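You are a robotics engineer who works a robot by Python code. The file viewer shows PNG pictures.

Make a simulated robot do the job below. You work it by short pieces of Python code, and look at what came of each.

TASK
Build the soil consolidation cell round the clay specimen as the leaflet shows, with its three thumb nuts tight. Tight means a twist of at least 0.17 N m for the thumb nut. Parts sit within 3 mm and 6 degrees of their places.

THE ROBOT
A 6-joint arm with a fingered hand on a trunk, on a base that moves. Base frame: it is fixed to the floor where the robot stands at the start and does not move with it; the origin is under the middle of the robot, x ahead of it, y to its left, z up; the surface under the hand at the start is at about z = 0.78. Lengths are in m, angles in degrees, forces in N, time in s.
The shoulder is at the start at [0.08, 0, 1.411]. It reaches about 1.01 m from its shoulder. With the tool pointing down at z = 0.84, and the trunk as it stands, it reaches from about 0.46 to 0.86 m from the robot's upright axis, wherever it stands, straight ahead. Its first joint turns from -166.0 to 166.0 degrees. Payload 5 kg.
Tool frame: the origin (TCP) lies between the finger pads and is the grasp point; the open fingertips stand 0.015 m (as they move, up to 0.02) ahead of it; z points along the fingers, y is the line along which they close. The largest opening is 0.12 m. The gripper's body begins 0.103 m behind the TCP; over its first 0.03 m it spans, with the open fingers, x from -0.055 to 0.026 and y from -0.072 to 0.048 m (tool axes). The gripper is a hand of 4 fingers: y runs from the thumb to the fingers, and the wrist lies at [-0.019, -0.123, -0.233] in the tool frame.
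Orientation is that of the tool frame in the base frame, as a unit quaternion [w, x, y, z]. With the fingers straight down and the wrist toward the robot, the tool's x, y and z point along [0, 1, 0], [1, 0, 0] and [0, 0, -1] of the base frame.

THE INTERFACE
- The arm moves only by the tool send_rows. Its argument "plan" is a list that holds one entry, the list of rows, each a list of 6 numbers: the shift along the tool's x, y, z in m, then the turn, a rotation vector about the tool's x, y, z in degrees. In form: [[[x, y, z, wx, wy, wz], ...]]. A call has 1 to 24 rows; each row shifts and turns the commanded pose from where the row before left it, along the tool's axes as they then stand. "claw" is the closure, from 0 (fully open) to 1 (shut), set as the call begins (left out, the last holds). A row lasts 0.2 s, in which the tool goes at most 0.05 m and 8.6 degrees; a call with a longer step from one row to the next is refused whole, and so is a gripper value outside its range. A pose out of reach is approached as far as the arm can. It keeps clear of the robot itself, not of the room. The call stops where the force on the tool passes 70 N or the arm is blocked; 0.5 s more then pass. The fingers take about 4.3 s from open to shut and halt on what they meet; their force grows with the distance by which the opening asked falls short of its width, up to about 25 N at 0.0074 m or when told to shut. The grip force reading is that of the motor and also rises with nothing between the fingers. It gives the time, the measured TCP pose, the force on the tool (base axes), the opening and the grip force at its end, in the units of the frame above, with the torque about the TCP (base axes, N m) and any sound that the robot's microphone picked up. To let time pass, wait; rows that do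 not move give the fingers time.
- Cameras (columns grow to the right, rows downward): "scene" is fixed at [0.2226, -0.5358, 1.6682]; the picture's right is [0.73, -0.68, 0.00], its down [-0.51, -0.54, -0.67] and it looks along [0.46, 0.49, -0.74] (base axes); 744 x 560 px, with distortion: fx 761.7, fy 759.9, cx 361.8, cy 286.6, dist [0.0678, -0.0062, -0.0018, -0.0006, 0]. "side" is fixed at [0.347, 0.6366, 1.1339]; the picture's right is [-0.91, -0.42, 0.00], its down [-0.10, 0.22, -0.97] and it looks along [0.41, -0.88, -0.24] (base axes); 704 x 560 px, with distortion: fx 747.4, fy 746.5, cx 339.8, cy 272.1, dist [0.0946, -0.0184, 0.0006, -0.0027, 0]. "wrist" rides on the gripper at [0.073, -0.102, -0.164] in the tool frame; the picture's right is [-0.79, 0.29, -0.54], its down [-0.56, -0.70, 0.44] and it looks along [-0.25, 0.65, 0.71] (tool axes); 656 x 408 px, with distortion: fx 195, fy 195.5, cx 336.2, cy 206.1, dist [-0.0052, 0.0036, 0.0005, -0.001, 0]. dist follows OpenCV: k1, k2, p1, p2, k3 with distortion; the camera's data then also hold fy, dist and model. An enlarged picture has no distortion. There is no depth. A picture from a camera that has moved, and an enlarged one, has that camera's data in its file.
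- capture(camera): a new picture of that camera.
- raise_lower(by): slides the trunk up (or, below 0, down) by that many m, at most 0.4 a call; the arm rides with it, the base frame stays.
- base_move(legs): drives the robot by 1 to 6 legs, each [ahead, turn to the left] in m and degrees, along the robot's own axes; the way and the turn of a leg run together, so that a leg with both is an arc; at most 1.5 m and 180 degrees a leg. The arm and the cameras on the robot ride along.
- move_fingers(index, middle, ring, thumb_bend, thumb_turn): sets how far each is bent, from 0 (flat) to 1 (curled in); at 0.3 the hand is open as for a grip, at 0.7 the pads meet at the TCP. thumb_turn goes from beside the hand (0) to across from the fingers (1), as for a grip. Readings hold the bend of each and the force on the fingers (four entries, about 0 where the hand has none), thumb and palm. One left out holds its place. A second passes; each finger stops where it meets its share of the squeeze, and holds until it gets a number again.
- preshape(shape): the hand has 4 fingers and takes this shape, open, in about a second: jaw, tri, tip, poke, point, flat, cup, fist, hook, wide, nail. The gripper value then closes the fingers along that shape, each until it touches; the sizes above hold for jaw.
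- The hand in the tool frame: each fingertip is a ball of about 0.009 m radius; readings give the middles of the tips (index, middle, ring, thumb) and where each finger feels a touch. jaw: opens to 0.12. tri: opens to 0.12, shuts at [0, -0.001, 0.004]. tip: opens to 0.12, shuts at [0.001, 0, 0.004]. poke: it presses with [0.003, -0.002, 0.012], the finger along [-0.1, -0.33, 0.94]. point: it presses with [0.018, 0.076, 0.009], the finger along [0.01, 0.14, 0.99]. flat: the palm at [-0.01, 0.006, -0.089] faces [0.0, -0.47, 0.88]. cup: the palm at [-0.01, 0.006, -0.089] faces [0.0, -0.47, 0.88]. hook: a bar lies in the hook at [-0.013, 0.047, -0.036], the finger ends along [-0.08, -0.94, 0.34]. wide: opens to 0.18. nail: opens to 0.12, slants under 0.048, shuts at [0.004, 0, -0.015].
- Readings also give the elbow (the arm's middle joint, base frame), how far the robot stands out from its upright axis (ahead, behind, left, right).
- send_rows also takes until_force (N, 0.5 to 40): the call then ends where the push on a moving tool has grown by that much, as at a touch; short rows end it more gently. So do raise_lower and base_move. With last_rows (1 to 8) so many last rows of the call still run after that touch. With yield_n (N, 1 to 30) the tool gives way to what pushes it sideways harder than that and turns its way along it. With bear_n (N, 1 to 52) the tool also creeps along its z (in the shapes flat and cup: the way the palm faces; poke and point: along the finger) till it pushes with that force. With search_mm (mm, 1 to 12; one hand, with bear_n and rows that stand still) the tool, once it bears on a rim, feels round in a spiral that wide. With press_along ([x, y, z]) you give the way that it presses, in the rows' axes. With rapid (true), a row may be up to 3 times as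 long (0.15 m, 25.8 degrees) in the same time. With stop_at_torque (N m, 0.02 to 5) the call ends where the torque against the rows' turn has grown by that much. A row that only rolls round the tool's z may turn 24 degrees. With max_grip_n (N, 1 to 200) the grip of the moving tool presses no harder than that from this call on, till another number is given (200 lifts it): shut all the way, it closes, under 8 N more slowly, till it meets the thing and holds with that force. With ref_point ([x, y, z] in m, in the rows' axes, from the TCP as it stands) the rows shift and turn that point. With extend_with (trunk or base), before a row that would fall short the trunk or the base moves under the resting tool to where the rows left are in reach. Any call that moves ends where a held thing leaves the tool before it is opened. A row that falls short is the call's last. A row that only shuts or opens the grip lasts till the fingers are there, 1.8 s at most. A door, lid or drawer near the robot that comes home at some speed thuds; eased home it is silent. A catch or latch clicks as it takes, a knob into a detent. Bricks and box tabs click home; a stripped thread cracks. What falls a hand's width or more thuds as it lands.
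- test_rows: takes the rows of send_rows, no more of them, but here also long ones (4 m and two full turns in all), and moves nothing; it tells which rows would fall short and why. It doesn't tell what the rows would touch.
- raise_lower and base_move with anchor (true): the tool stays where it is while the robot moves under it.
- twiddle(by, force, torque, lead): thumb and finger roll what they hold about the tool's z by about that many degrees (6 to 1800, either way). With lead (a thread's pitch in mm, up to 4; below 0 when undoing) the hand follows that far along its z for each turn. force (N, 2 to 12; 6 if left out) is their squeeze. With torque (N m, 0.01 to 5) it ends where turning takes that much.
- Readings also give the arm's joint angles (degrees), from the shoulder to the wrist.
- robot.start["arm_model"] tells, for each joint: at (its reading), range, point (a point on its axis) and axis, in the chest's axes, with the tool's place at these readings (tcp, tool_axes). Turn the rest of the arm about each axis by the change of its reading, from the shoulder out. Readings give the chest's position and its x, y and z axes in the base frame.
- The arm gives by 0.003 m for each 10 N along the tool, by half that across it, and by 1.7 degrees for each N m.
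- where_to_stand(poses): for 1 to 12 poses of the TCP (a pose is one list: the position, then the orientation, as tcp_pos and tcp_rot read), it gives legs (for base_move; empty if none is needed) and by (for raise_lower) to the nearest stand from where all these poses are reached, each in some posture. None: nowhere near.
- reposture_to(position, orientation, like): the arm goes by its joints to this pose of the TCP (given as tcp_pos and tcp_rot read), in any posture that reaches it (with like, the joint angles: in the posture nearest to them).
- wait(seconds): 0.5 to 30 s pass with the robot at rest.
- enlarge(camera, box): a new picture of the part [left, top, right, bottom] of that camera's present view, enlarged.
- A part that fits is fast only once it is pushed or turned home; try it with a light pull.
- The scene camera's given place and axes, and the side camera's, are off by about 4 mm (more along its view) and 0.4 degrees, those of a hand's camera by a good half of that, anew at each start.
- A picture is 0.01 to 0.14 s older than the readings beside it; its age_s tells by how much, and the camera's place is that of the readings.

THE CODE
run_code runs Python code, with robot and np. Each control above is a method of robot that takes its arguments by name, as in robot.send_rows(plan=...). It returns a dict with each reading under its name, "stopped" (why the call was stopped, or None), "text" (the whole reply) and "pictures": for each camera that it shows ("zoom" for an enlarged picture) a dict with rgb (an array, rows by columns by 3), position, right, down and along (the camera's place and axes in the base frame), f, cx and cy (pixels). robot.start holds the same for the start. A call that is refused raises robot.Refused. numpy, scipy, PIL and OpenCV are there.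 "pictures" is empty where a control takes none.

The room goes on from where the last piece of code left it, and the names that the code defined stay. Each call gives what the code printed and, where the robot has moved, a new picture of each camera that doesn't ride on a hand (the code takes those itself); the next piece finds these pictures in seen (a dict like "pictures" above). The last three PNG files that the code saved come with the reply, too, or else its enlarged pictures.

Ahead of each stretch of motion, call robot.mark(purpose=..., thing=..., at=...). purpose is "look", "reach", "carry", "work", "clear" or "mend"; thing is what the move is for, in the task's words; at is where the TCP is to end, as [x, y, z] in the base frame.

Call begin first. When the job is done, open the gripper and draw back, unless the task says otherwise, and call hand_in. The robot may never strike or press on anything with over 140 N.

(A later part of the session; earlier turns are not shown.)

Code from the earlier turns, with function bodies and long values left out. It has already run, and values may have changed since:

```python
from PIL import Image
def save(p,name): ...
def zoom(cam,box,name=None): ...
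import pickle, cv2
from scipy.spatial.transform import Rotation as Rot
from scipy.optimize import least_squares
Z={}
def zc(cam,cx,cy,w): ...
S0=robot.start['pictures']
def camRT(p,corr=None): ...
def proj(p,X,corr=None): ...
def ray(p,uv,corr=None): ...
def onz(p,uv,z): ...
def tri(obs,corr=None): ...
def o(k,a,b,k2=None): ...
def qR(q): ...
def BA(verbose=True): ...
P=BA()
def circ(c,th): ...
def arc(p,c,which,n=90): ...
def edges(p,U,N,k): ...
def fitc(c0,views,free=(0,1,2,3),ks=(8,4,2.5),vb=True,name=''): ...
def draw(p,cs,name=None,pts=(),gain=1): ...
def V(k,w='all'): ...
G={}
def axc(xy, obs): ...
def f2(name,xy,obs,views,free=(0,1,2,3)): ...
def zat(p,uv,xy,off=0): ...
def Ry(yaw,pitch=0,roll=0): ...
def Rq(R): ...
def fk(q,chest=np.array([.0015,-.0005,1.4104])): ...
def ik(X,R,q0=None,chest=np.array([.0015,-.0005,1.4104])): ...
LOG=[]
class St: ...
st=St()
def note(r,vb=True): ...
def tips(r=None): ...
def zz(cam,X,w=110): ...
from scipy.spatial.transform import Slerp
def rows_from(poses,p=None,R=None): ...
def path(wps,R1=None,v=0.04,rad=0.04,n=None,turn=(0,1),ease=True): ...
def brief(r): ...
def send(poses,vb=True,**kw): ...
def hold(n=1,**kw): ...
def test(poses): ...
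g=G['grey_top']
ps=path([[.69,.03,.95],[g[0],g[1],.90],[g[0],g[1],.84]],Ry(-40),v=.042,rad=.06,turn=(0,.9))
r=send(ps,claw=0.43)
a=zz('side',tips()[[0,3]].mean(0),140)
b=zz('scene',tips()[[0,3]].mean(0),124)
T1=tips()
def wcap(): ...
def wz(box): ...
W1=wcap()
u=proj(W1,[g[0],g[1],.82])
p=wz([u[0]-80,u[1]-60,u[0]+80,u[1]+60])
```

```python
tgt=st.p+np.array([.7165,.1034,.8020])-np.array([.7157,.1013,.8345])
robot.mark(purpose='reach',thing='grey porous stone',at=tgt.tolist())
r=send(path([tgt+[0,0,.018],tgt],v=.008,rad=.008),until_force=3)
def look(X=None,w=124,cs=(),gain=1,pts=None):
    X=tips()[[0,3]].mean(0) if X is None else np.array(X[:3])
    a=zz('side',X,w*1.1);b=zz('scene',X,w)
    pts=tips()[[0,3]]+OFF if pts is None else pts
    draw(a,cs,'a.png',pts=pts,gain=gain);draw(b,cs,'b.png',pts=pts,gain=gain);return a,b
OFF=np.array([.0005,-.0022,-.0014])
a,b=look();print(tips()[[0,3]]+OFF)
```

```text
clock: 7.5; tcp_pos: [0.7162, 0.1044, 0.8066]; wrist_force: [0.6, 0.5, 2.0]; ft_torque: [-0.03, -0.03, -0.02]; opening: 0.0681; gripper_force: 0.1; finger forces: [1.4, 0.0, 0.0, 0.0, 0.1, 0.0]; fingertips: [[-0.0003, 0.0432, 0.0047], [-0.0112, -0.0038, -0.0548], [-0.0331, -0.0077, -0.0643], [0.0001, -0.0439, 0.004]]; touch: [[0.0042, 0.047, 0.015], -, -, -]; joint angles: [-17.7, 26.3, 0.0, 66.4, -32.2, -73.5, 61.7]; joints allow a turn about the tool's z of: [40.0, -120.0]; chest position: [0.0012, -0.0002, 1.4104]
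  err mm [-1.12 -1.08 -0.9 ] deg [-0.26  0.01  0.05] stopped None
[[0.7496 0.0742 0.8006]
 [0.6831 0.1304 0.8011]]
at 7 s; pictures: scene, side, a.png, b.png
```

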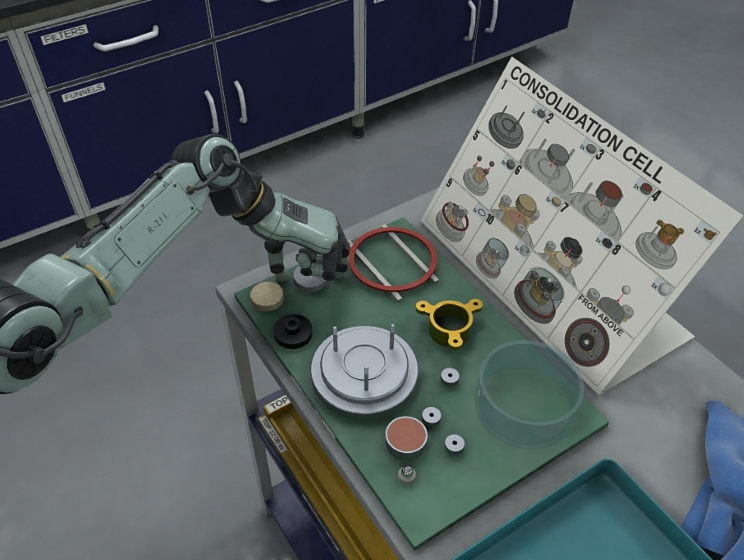

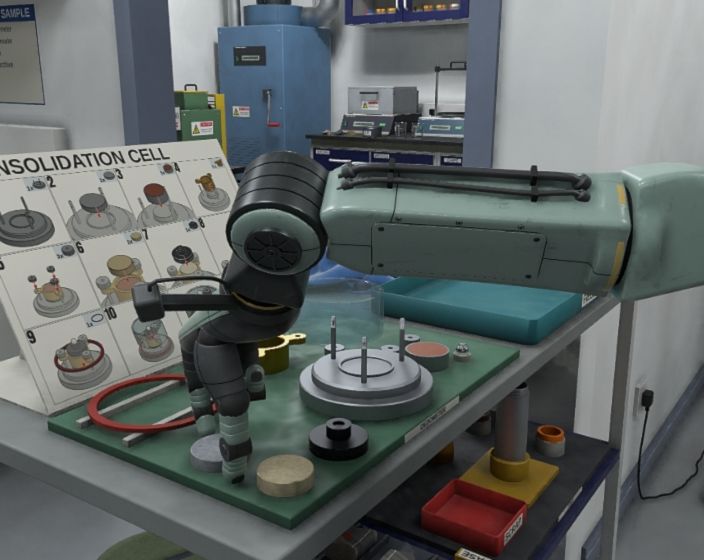

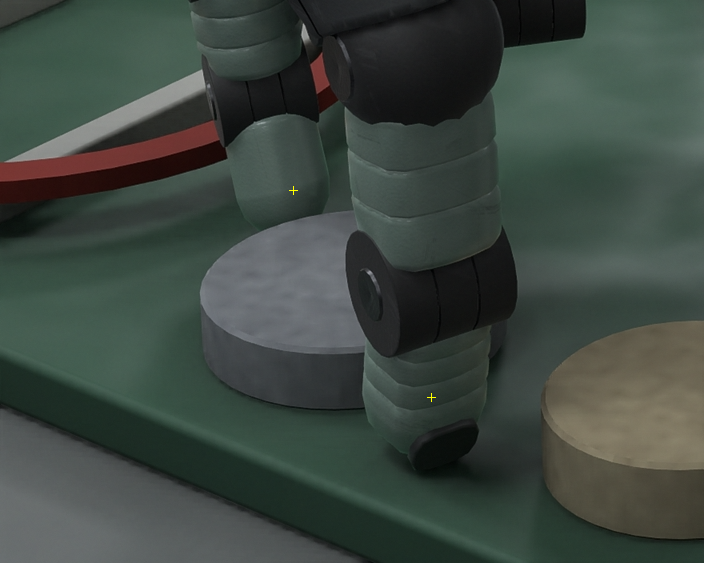

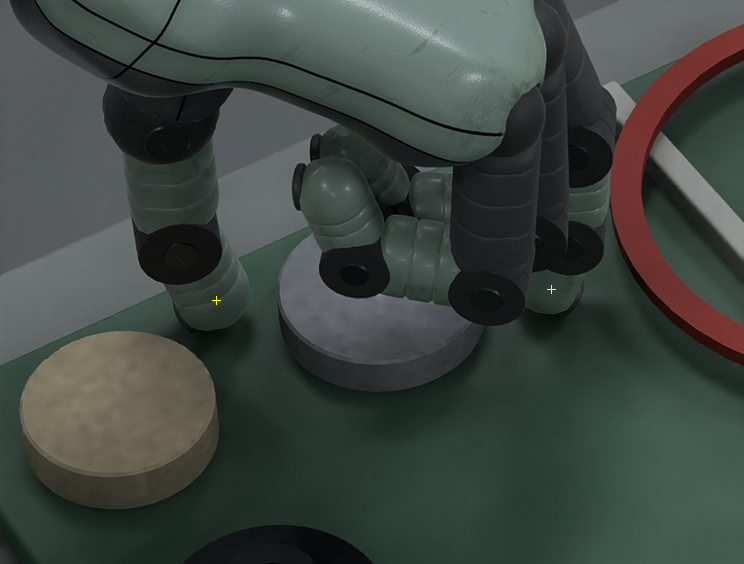

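```python
r=send([(st.p+[0,0.0002,.0007],st.R)]*3,claw=1,max_grip_n=9)
a,b=look(cs=[G['grey_top']])
```

```text
clock: 9.6; tcp_pos: [0.7154, 0.106, 0.8074]; wrist_force: [-0.5, -0.6, 0.5]; mean force: [0.0, -0.3, 0.74]; ft_torque: [0.03, 0.02, 0.04]; opening: 0.0484; gripper_force: 9.0; finger forces: [8.3, 0.0, 0.0, 0.0, 8.2, 0.0]; fingertips: [[0.0006, 0.0335, 0.0052], [-0.0105, -0.0059, -0.0662], [-0.0334, -0.0069, -0.0741], [0.0005, -0.0337, 0.0039]]; touch: [[0.0009, 0.0274, 0.0048], -, -, [0.0007, -0.0269, 0.0032]]; joint angles: [-17.8, 26.3, 0.0, 66.4, -32.1, -73.7, 61.7]; joints allow a turn about the tool's z of: [40.0, -120.0]; chest position: [0.0014, -0.0002, 1.4104]
  err mm [-1.92  0.32 -0.8 ] deg [-0.15  0.06  0.05] stopped None
at 10 s; pictures: scene, side, a.png, b.png
```

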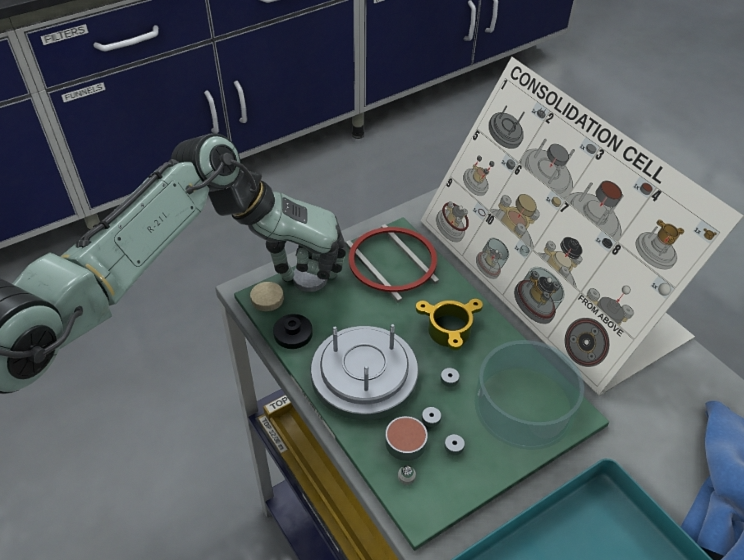

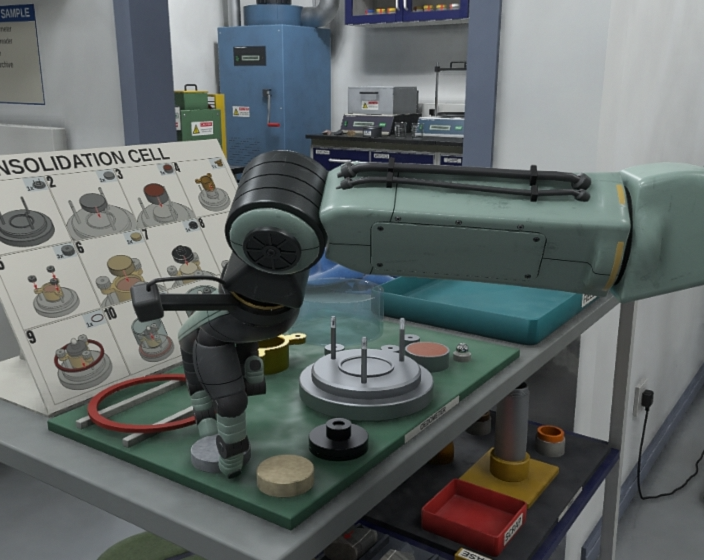

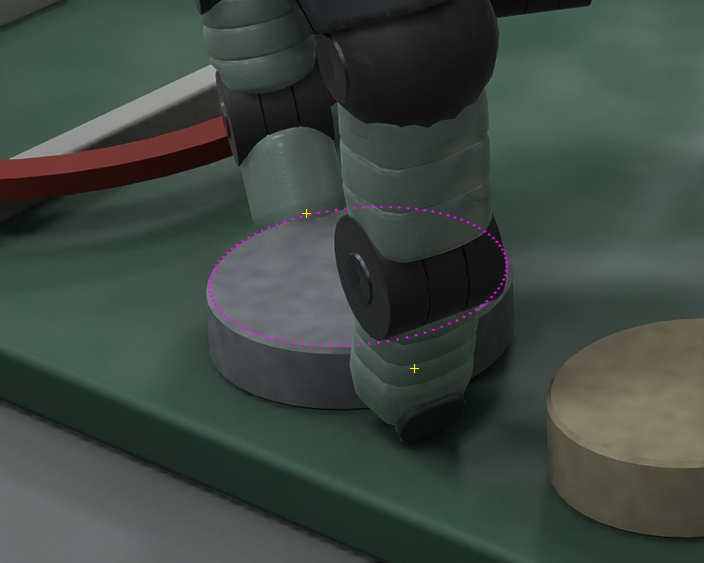

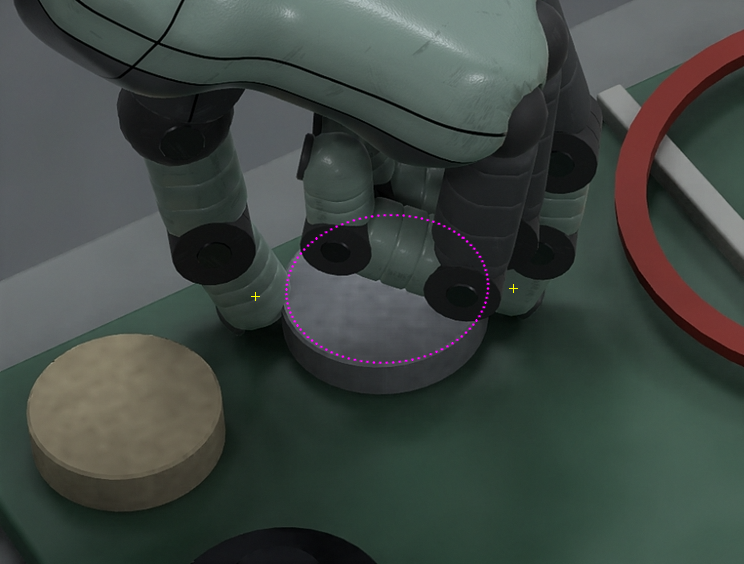

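```python
B=np.array([.6513,-.0880])
robot.mark(purpose='carry',thing='grey porous stone',at=[B[0],B[1]+.002,.840])
r=send(path([st.p+[0,0,.025]],v=.008))
a,b=look()
```

```text
clock: 11.1; tcp_pos: [0.7169, 0.1056, 0.8319]; wrist_force: [-0.6, 0.3, -0.9]; ft_torque: [0.02, -0.02, 0.0]; opening: 0.0484; gripper_force: 8.7; finger forces: [8.0, 0.0, 0.0, 0.0, 8.0, 0.1]; fingertips: [[0.0006, 0.0335, 0.0052], [-0.0104, -0.0014, -0.0702], [-0.0335, -0.0058, -0.0767], [0.0005, -0.0337, 0.0039]]; touch: [[0.0012, 0.027, 0.0056], -, -, [-0.0005, -0.0277, 0.0052]]; joint angles: [-17.7, 26.2, 0.0, 70.9, -31.5, -77.3, 59.3]; joints allow a turn about the tool's z of: [50.0, -130.0]; chest position: [0.0015, -0.0001, 1.4104]
  err mm [-0.42 -0.08 -1.3 ] deg [-0.21 -0.1   0.05] stopped None
at 11 s; pictures: scene, side, a.png, b.png
```

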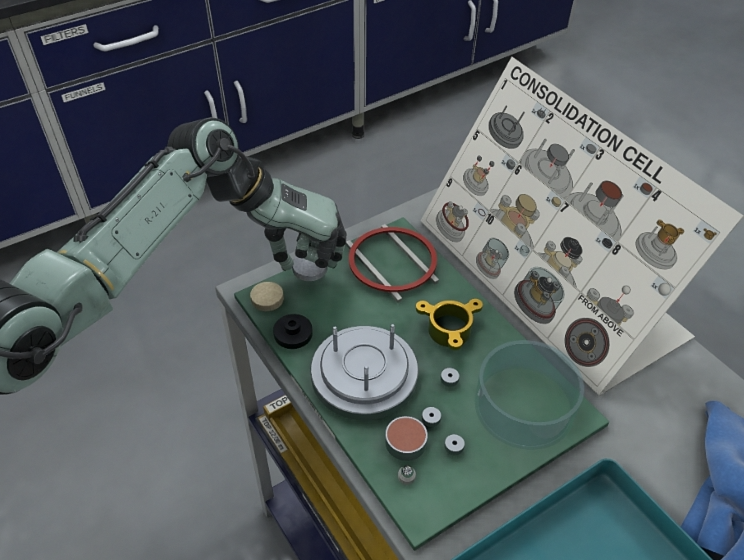

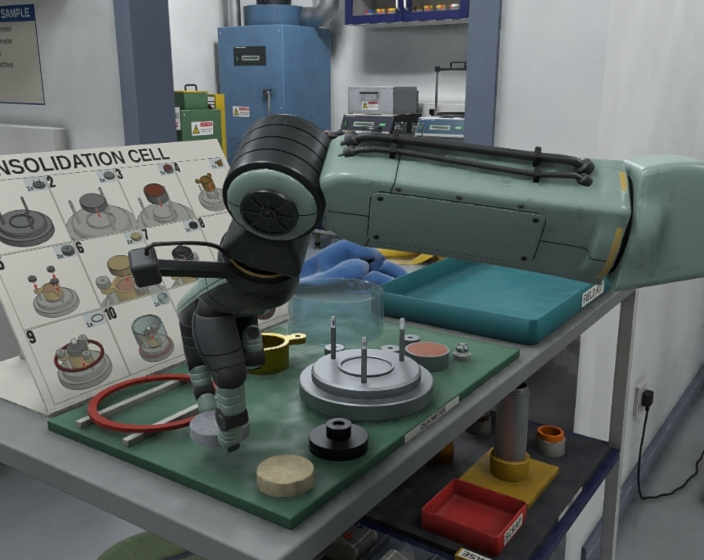

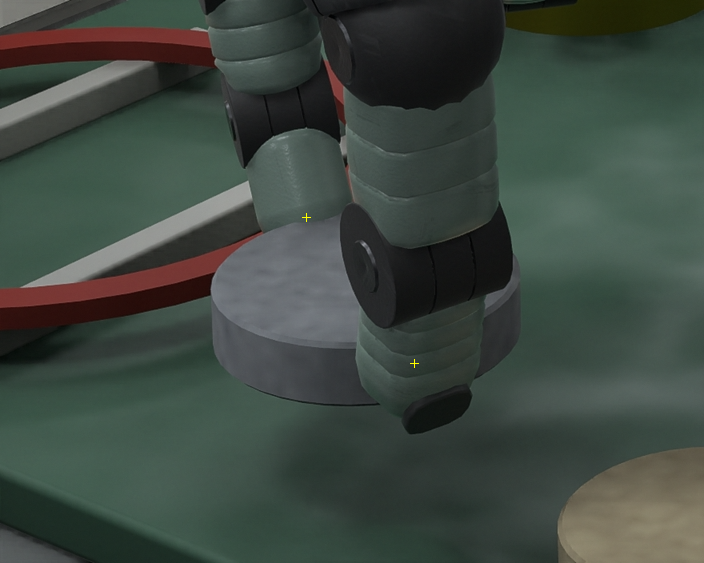

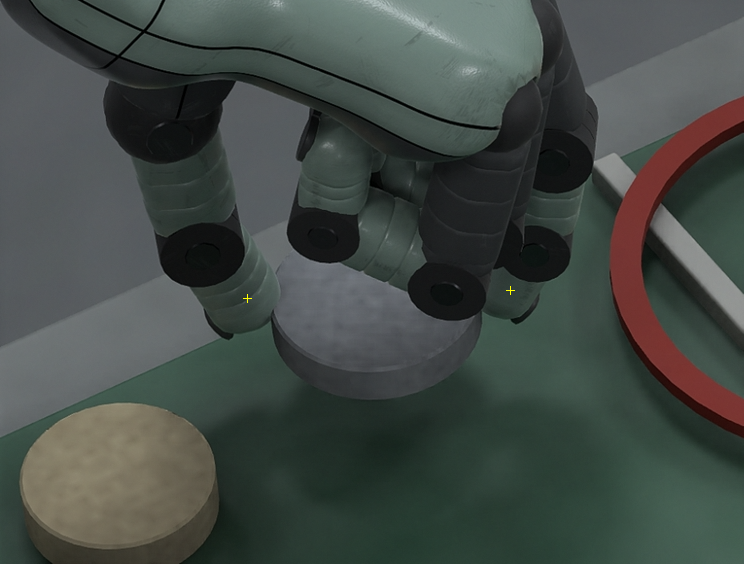

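```python
def Rt(q): return Rot.from_rotvec([q[3],q[4],0]).as_matrix()@Rot.from_euler('z',q[5]).as_matrix()
def mpts(q,f,th):
    # feature f=(cx,cy,h,r)
    return circ(f,th)@Rt(q).T+q[:3]
def inbox(U,ex):
    m=np.zeros(len(U),bool)
    for l,t,r_,b_ in ex: m|=(U[:,0]>l)&(U[:,0]<r_)&(U[:,1]>t)&(U[:,1]<b_)
    return m
def fitp(q0,feats,free=(0,1,2,3,4),ks=(8,4,2.5,2),ex={},vb=True,tilt_sd=None):
    # feats: (pic,(cx,cy,h,r),arc) ; or (pic,(h0,h1,r),'L'/'R') for silhouettes
    q=np.r_[np.array(q0,float),np.zeros(6)][:6];free=list(free)
    def geo(p,f,w,q,par=None):
        if isinstance(w,str) and w in('L','R'):
            C=Rt(q).T@(camRT(p)[1]-q[:3]);a=np.arctan2(C[1],C[0]);d=np.arccos(f[2]/np.hypot(C[0],C[1]));a+=-d if w=='L' else d
            h=np.linspace(f[0],f[1],15) if par is None else par
            return h,np.stack([f[2]*np.cos(a)+0*h,f[2]*np.sin(a)+0*h,h],-1)@Rt(q).T+q[:3]
        th=arc(p,q,w,60)-q[5] if par is None else par
        return th,mpts(q,f,th)
    for k in ks:
        D=[]
        for p,f,w in feats:
            th,X=geo(p,f,w,q);U=proj(p,X);Tt=proj(p,geo(p,f,w,q,th+1e-4)[1])-U
            N=np.stack([Tt[:,1],-Tt[:,0]],-1);N/=np.linalg.norm(N,axis=1)[:,None]
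            E,ok=edges(p,U,N,k);ok&=~inbox(U,ex.get(p['cam'],[]));D.append((p,f,w,th[ok],E[ok],N[ok]))
        def res(v):
            qq=q.copy();qq[free]=v
            return np.concatenate([((proj(p,geo(p,f,w,qq,th)[1])-E)*N).sum(1) for p,f,w,th,E,N in D])
        so=least_squares(res,q[free],loss='cauchy',f_scale=max(0.5,k/4),x_scale=np.array([1e-3]*3+[.03]*3)[free]);q[free]=so.x
    r=res(so.x); fitp.D=D
    sd=np.sqrt(np.diag(np.linalg.pinv(so.jac.T@so.jac)))
    if vb: print('pos',np.round(q[:3]*1000,2),'rot',np.round(np.degrees(q[3:]),2),'n',len(r),'inl',(abs(r)<.8).sum(),'med',np.round(np.median(abs(r)),2),'sd',np.round(sd*np.array([1e3]*3+[57.3]*3)[free],2))
    return q
def drawp(p,q,fs,name,gain=1,cs=()):
    im=draw(p,cs,gain=gain);th=np.linspace(0,2*np.pi,80)
    for f in fs:
        for u in proj(p,mpts(q,f,th if f[3]>.008 else th[::4])): cv2.circle(im,(int(round(u[0]*8)),int(round(u[1]*8))),5,(0,255,255),-1,cv2.LINE_AA,3)
    Image.fromarray(im).save(name)
def disc(ps,r,h0,h1,w=(-85,85)):
    F=[]
    for p in ps: F+=[(p,(0,0,h0,r),w),(p,(0,0,h1,r),w),(p,(h0,h1,r),'L'),(p,(h0,h1,r),'R')]
    return F
q=fitp([.7172,.1028,.816],disc([a,b],.027,.0008,.0112),ex={'side':[(338,0,515,330),(352,300,487,440)],'scene':[(400,0,560,325)]})
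fs=[(0,0,.0008,.027),(0,0,.0112,.027)]
drawp(a,q,fs,'a.png');drawp(b,q,fs,'b.png')
Rm=qR(st.r['tcp_rot']);pm=np.array(st.r['tcp_pos'])+[.0005,-.002,0]
for nm,uv in (('ring DIP',(323,237)),('ring PIP',(447,293))):
    C,d=ray(b,uv);C=Rm.T@(C-pm);d=Rm.T@d;print(nm,C+d*(-.043-C[0])/d[0])
```

```text
pos [716.22 103.73 816.6 ] rot [ 0.46 -1.05  0.  ] n 218 inl 199 med 0.24 sd [0.06 0.07 0.05 0.15 0.2 ]
ring DIP [-0.043  -0.0104 -0.0597]
ring PIP [-0.043   0.0184 -0.0387]
at 11 s; pictures: a.png, b.png
```

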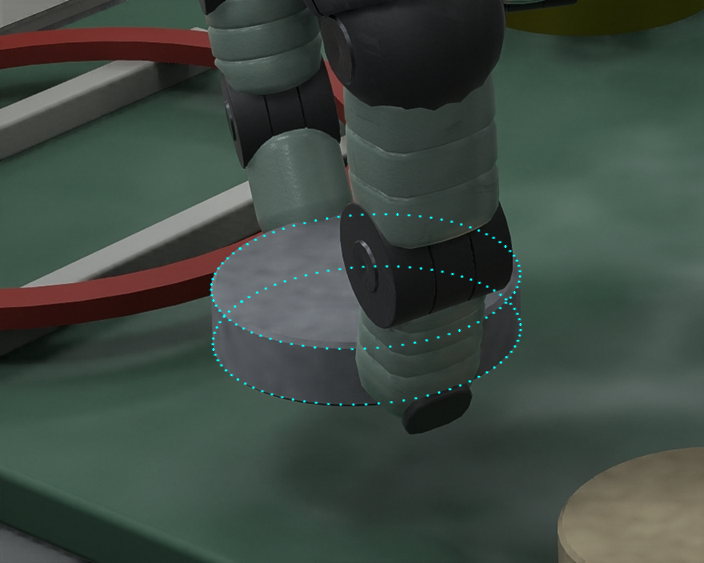

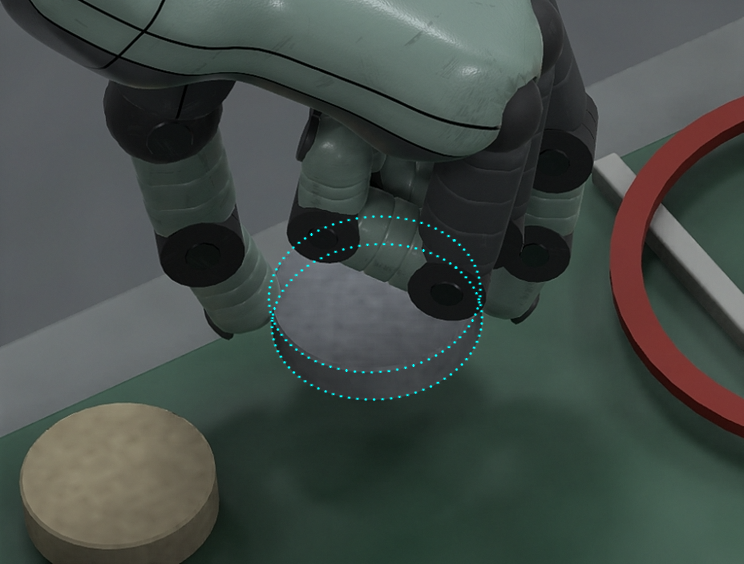

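```python
def aim(q,target,dyaw=0,level=True):
    # commanded pose that brings a held part (measured pose q) upright to target
    D=Rot.from_euler('z',dyaw,degrees=True).as_matrix()@(Rot.from_rotvec([q[3],q[4],0]).as_matrix().T if level else np.eye(3))
    return np.array(target)+D@(st.p-q[:3]),D@st.R
tp,tR=aim(q,[*B,.833],2)
ps=path([[st.p[0],st.p[1],.925],[tp[0],tp[1],.935],tp],tR,v=.028,rad=[.06,.04]);print(len(ps))
r=send(ps)
a,b=look([*B,.84])
```

```text
15
clock: 14.6; tcp_pos: [0.6535, -0.0878, 0.8495]; wrist_force: [-0.4, -0.4, -0.4]; ft_torque: [-0.02, 0.02, 0.0]; opening: 0.0472; gripper_force: 9.1; finger forces: [8.0, 0.0, 0.0, 0.1, 7.9, 0.0]; fingertips: [[0.0, 0.0331, 0.0051], [-0.0104, -0.0014, -0.0702], [-0.0335, -0.0058, -0.0767], [0.0018, -0.0338, 0.0032]]; touch: [[0.0003, 0.0271, 0.0048], -, -, [0.0001, -0.0263, 0.004]]; joint angles: [3.1, 13.5, 0.0, 93.1, -21.2, -76.8, 33.7]; joints allow a turn about the tool's z of: [110.0, -150.0]; chest position: [0.0015, -0.0002, 1.4104]
  err mm [ 0.86 -1.93 -0.06] deg [-0.11  0.2  -0.05] stopped None
at 15 s; pictures: scene, side, a.png, b.png
```

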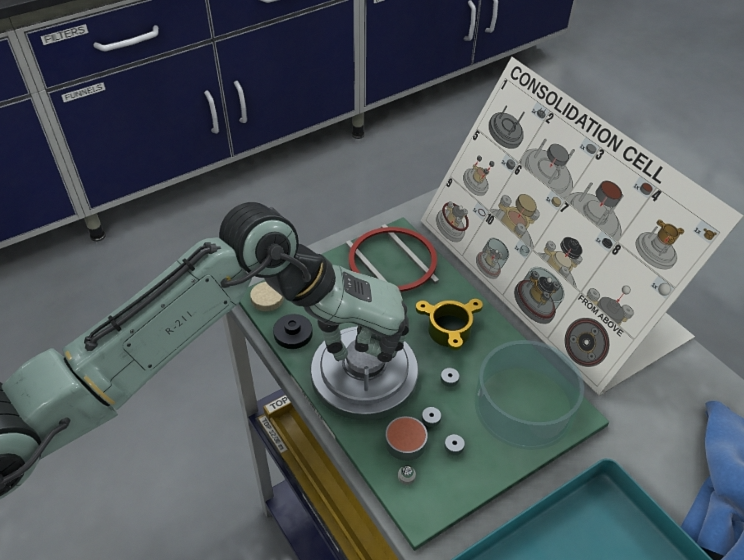

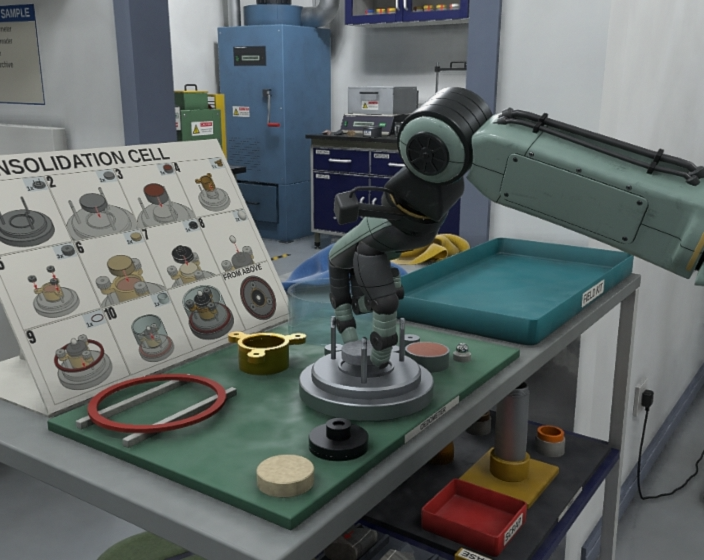

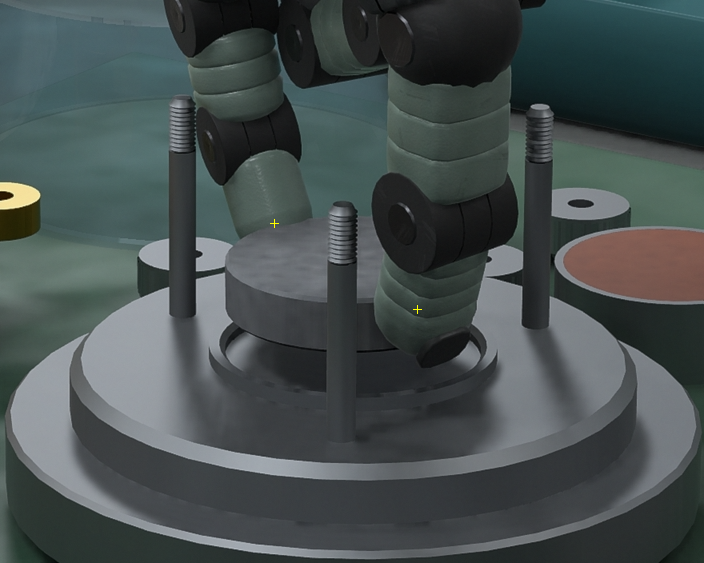

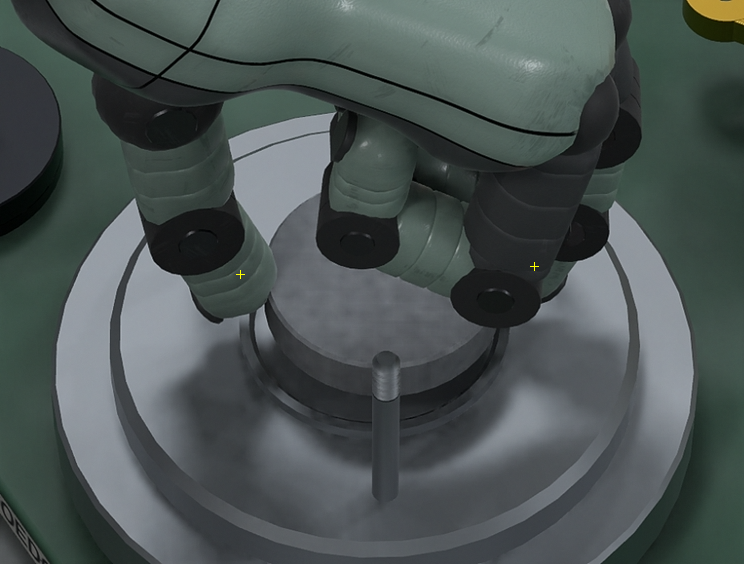

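```python
q=fitp([.6525,-.0895,.834],disc([a,b],.027,.0008,.0112)+[(b,(0,0,.012,.0262),(-150,-100))],ex={'side':[(322,190,362,450),(370,0,520,370)],'scene':[(368,345,404,510),(445,0,560,330),(312,0,470,270)]})
drawp(a,q,fs,'a.png',cs=[G['rim_o']],gain=1.3);drawp(b,q,fs,'b.png',cs=[G['rim_o']],gain=1.3)
```

```text
pos [652.33 -89.11 833.88] rot [0.77 0.91 0.  ] n 213 inl 168 med 0.28 sd [0.07 0.08 0.06 0.19 0.22]
at 15 s; pictures: a.png, b.png
```

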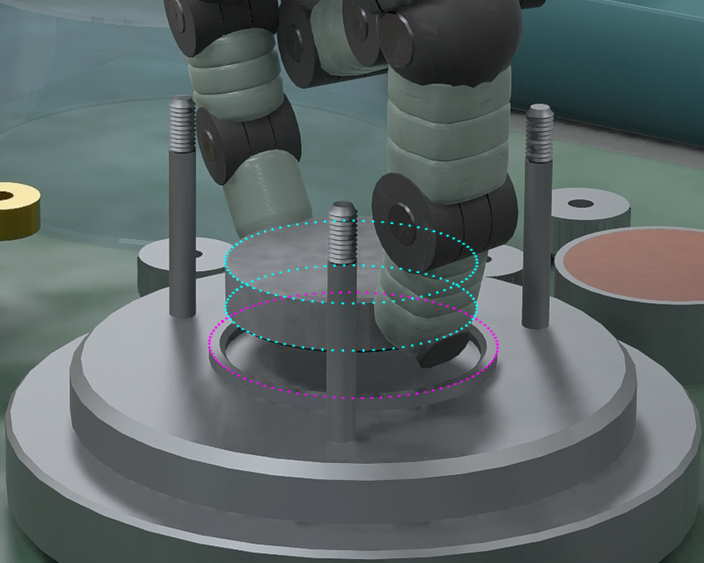

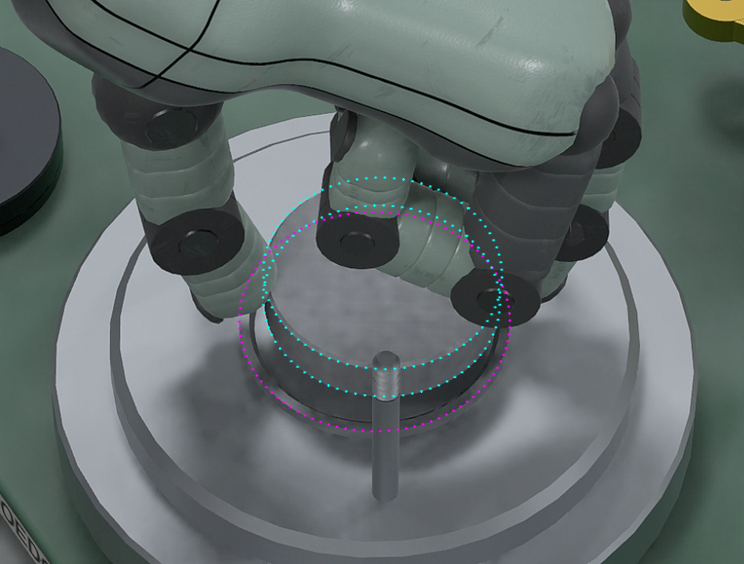

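```python
tp,tR=aim(q,[*B,.8235])
r=send(path([tp+[0,0,.006],tp],tR,v=.0018,rad=.002,turn=(0,.5)),until_force=3)
a,b=look([*B,.84])
q=fitp([*B,.825],disc([a,b],.027,.004,.0112)[1:4]+disc([b],.027,.004,.0112)[1:]+[(b,(0,0,.012,.0262),(-150,-100)),(a,(0,0,.012,.0262),(-170,-90))],ex={'side':[(322,190,362,450),(370,0,520,410)],'scene':[(368,345,404,510),(445,0,560,355),(312,0,470,300)]})
drawp(a,q,fs[1:],'a.png',cs=[G['rim_o']],gain=1.3);drawp(b,q,fs[1:],'b.png',cs=[G['rim_o']],gain=1.3)
```

```text
clock: 17.0; tcp_pos: [0.6518, -0.0857, 0.8395]; wrist_force: [0.6, 0.0, 1.3]; ft_torque: [0.0, 0.02, 0.0]; opening: 0.0472; gripper_force: 9.0; finger forces: [8.4, 0.0, 0.0, 0.0, 8.2, 0.0]; fingertips: [[0.0, 0.0331, 0.0051], [-0.0104, -0.0014, -0.0702], [-0.0335, -0.0058, -0.0767], [-0.0011, -0.0342, 0.0028]]; touch: [[0.0009, 0.0271, 0.0042], -, -, [-0.0002, -0.0269, 0.0046]]; joint angles: [2.4, 12.5, 0.0, 92.4, -22.4, -74.6, 35.2]; joints allow a turn about the tool's z of: [110.0, -150.0]; chest position: [0.0014, -0.0003, 1.4104]; stopped in row 9: the force on the tool changed by as much as was asked; the commanded pose now lies on the row's line, as far along as the tool got
  err mm [ 0.45 -1.14  0.36] deg [-0.01  0.15 -0.04] stopped stopped in row 9: the force on the tool changed by as much as was asked; the commanded pose now lies on the row's line, as far along as the tool got
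pos [650.65 -87.18 823.89] rot [ 0.13 -0.47  0.  ] n 182 inl 141 med 0.27 sd [0.07 0.07 0.07 0.17 0.16]
at 17 s; pictures: scene, side, a.png, b.png
```

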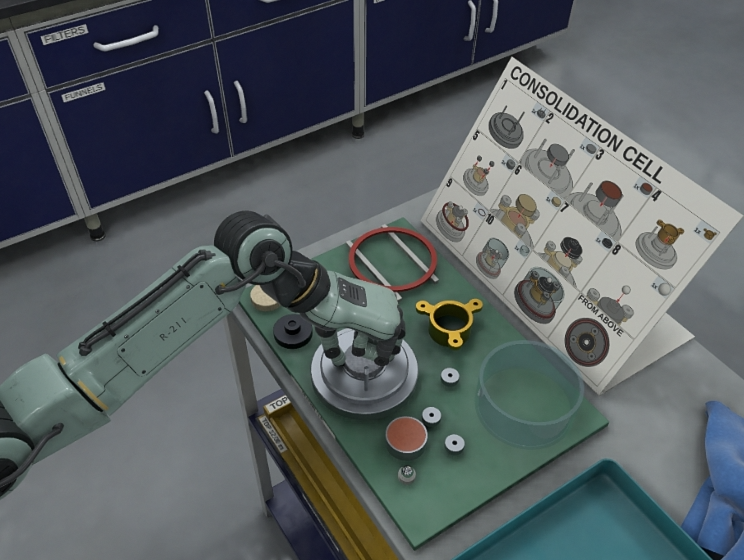

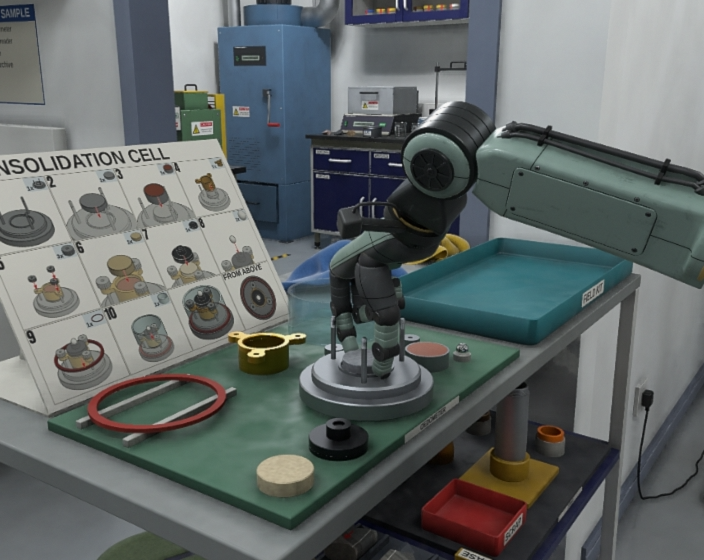

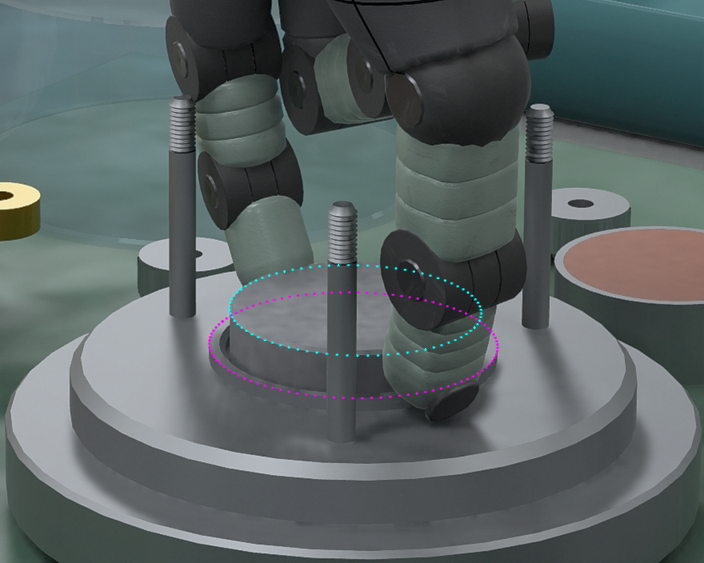

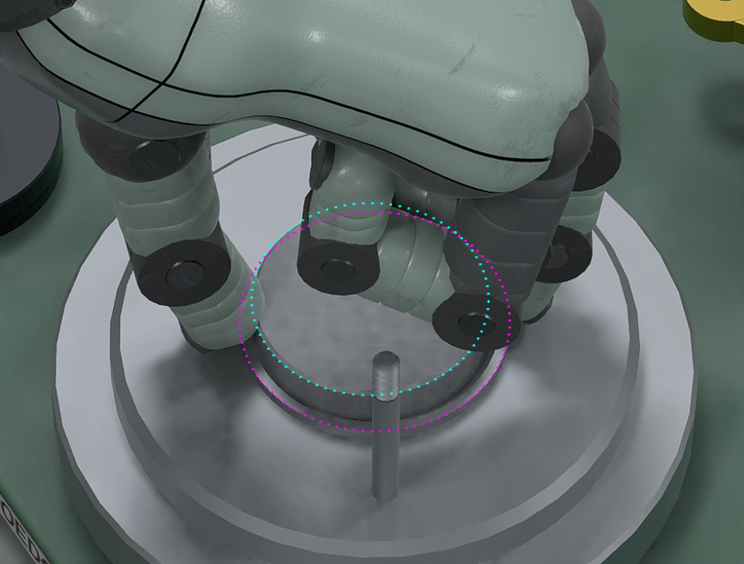

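```python
L=[l for l in LOG if abs(l['clock']-5.3)<.2][0]
Rm=qR(L['tcp_rot']);pm=np.array(L['tcp_pos'])+[0,-.0018,0]
for nm,uv in (('ring DIP',(355,272)),('ring PIP',(490,299))):
    C,d=ray(Z['h1','scene'],uv);C=Rm.T@(C-pm);d=Rm.T@d;print(nm,C+d*(-.043-C[0])/d[0])
OFF=np.array([-.0003,-.0018,0])
def intool(X): return (np.array(X)-OFF-np.array(st.r['tcp_pos']))@qR(st.r['tcp_rot'])
print([intool(P[k]) for k in('sA','sB','sC')])
st.p=tp+[0,0,.0004];st.R=tR
def send(poses,vb=True,**kw):
    assert len(poses)<=24,len(poses)
    p0,Q0=st.p.copy(),st.R.copy()
    r=robot.send_rows(plan=[rows_from(poses)],**kw); note(r,False)
    st.p,st.R=poses[-1][0].copy(),poses[-1][1].copy()
    if r['stopped']:
        import re
        m=re.search(r'row (\d+)',r['stopped'])
        if m and "row's line" in r['stopped']:
            i=int(m.group(1))-1; A=poses[i-1][0] if i else p0; d=poses[i][0]-A
            st.p=A+d*np.clip(np.dot(np.array(r['tcp_pos'])-A,d)/max(d@d,1e-12),-1,1.5); st.R=poses[i][1].copy()
        else: st.p=np.array(r['tcp_pos']); st.R=qR(r['tcp_rot'])
    elif 'bear_n' in kw or 'yield_n' in kw: st.p=np.array(r['tcp_pos'])
    if vb: brief(r)
    return r
```

```text
ring DIP [-0.043  -0.0046 -0.0466]
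ring PIP [-0.043   0.0273 -0.0354]
[array([ 0.0227, -0.0376, -0.0353]), array([ 0.0198,  0.0403, -0.0344]), array([-0.0464, -0.001 , -0.0334])]
at 17 s; pictures: none, as the robot has not moved
```

```python
OC=np.array([-.0007,-.0026,0])
robot.mark(purpose='clear',thing='grey porous stone',at=[st.p[0],st.p[1],.9])
r=hold(1,claw=.45)
s_=G['spec_top']; tp=np.array([s_[0],s_[1],.8105])-OC
robot.mark(purpose='reach',thing='clay specimen in its ring',at=tp.tolist())
ps=path([[st.p[0],st.p[1],.92],[tp[0],tp[1],.92],tp+[0,0,.022]],Ry(-33),v=.026,rad=[.03,.04],turn=(.25,.9));print(len(ps))
r=send(ps)
a,b=look()
a2,b2=zz('side',[*B,.835],115),zz('scene',[*B,.835],124)
q=fitp([*B,.824],[(a2,(0,0,.0112,.027),(-85,85)),(b2,(0,0,.0112,.027),(-85,85)),(a2,(0,0,.012,.0262),(100,260)),(b2,(0,0,.012,.0262),(100,260))],ks=(4,2.5,2))
drawp(a2,q,[],'c.png')
```

```text
clock: 18.7; tcp_pos: [0.6516, -0.0855, 0.8392]; wrist_force: [0.1, 0.2, 0.1]; mean force: [0.33, -0.08, 0.56]; ft_torque: [0.03, -0.01, -0.01]; opening: 0.0675; gripper_force: 0.0; finger forces: [0.1, 0.0, 0.1, 0.1, 0.1, 0.0]; fingertips: [[-0.0006, 0.0427, 0.0053], [-0.0109, -0.004, -0.0567], [-0.0325, -0.0081, -0.0656], [0.0001, -0.0441, 0.0026]]; joint angles: [2.4, 12.5, 0.0, 92.4, -22.4, -74.6, 35.2]; joints allow a turn about the tool's z of: [110.0, -150.0]; chest position: [0.0014, -0.0002, 1.4104]
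  err mm [ 0.25 -0.94 -0.34] deg [-0.06  0.25 -0.04] stopped None
13
clock: 21.8; tcp_pos: [0.6189, -0.2015, 0.8314]; wrist_force: [0.2, -0.1, 0.6]; ft_torque: [0.02, -0.05, -0.01]; opening: 0.0669; gripper_force: 0.0; finger forces: [0.1, 0.0, 0.0, 0.0, 0.1, 0.0]; fingertips: [[-0.0006, 0.0427, 0.0053], [-0.0109, -0.004, -0.0567], [-0.0325, -0.0081, -0.0656], [0.0004, -0.0429, 0.0029]]; joint angles: [19.7, 10.6, 0.0, 93.8, -8.5, -68.5, 13.8]; joints allow a turn about the tool's z of: [130.0, -130.0]; chest position: [0.0014, -0.0002, 1.4104]
  err mm [ 0.24 -1.28 -1.1 ] deg [0.1  0.05 0.07] stopped None
pos [650.97 -88.09 823.58] rot [-0.01 -0.03  0.  ] n 147 inl 122 med 0.24 sd [0.08 0.15 0.07 0.09 0.09]
at 22 s; pictures: scene, side, a.png, b.png, c.png
```

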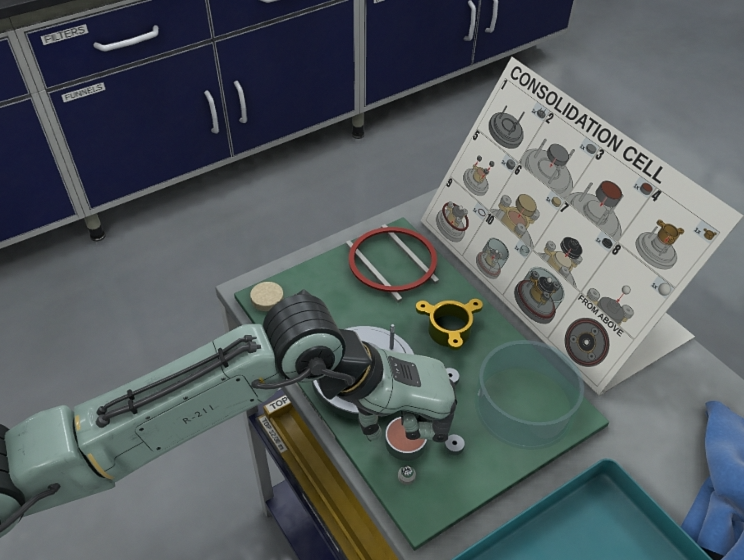

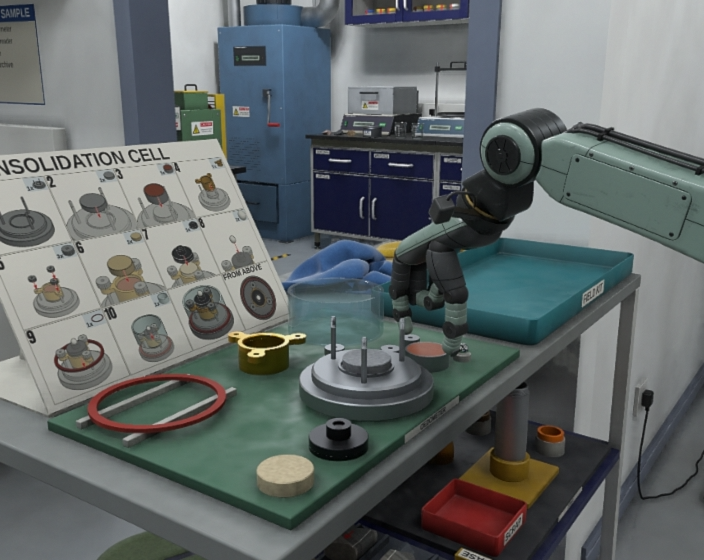

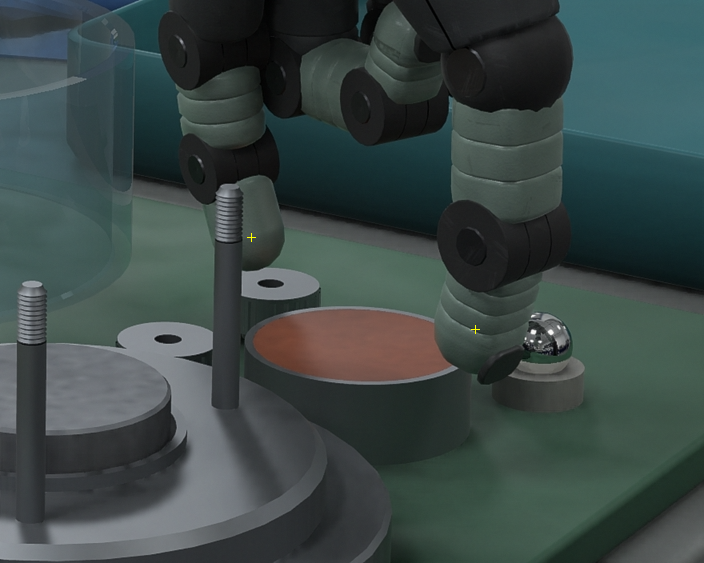

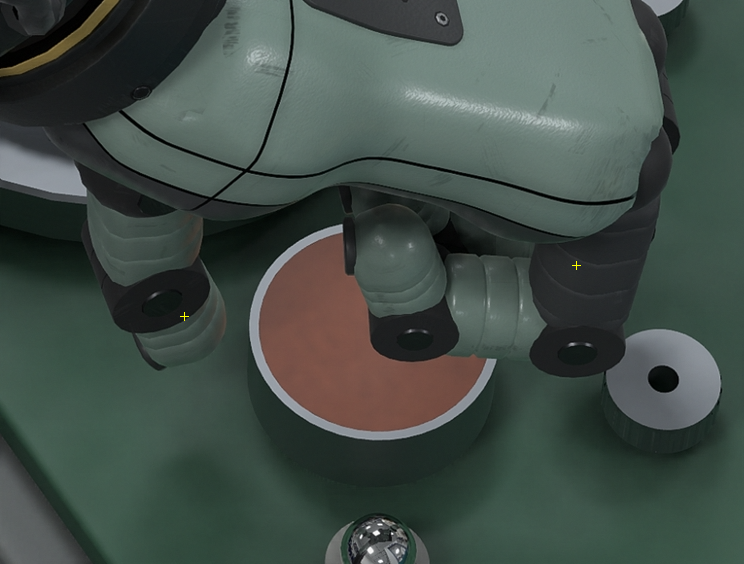

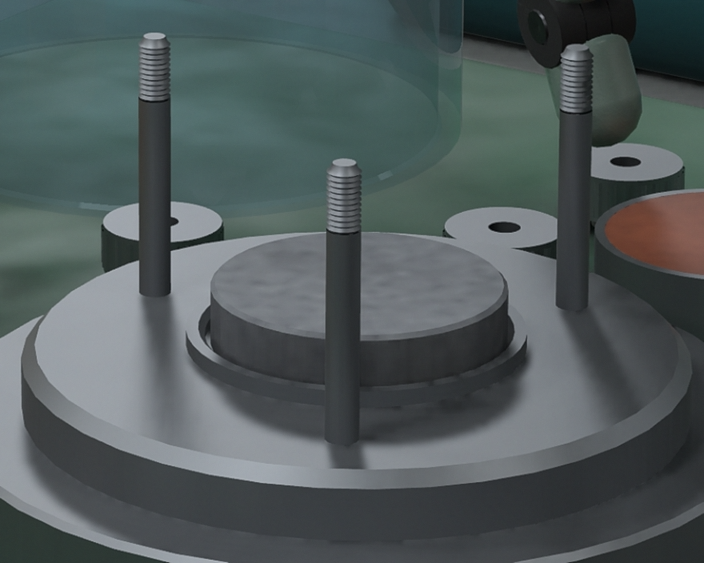

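```python
r=send(path([tp+[0,.0003,.001]],v=.007),until_force=3)
if not r['stopped']:
    r=hold(1,claw=1,max_grip_n=9)
a,b=look(cs=[G['spec_top']])
```

```text
clock: 23.3; tcp_pos: [0.6179, -0.2013, 0.8141]; wrist_force: [0.5, -0.4, -0.3]; ft_torque: [-0.01, 0.01, 0.0]; opening: 0.0669; gripper_force: 0.1; finger forces: [0.0, 0.0, 0.0, 0.1, 0.0, 0.0]; fingertips: [[-0.0006, 0.0427, 0.0053], [-0.0109, -0.004, -0.0567], [-0.0325, -0.0081, -0.0656], [0.0004, -0.0429, 0.0029]]; joint angles: [19.6, 10.1, 0.0, 91.2, -8.8, -65.4, 14.4]; joints allow a turn about the tool's z of: [120.0, -130.0]; chest position: [0.0014, -0.0003, 1.4104]
  err mm [-0.76 -1.38  2.6 ] deg [0.1  0.05 0.07] stopped None
clock: 25.0; tcp_pos: [0.6181, -0.2004, 0.8116]; wrist_force: [-0.1, 0.5, 0.5]; mean force: [0.1, 0.09, 0.17]; ft_torque: [0.01, 0.01, 0.01]; opening: 0.048; gripper_force: 8.7; finger forces: [8.5, 0.0, 0.1, 0.0, 8.4, 0.1]; fingertips: [[0.0, 0.0328, 0.0046], [-0.0114, -0.0041, -0.0641], [-0.033, -0.0078, -0.0713], [-0.0001, -0.0344, 0.0032]]; touch: [[-0.0008, 0.0266, 0.0056], -, -, [-0.001, -0.0267, 0.0024]]; joint angles: [19.5, 10.2, 0.0, 91.1, -8.8, -65.4, 14.5]; joints allow a turn about the tool's z of: [120.0, -130.0]; chest position: [0.0016, -0.0003, 1.4104]
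  err mm [-0.56 -0.48  0.1 ] deg [0.1  0.05 0.07] stopped None
at 25 s; pictures: scene, side, a.png, b.png
```

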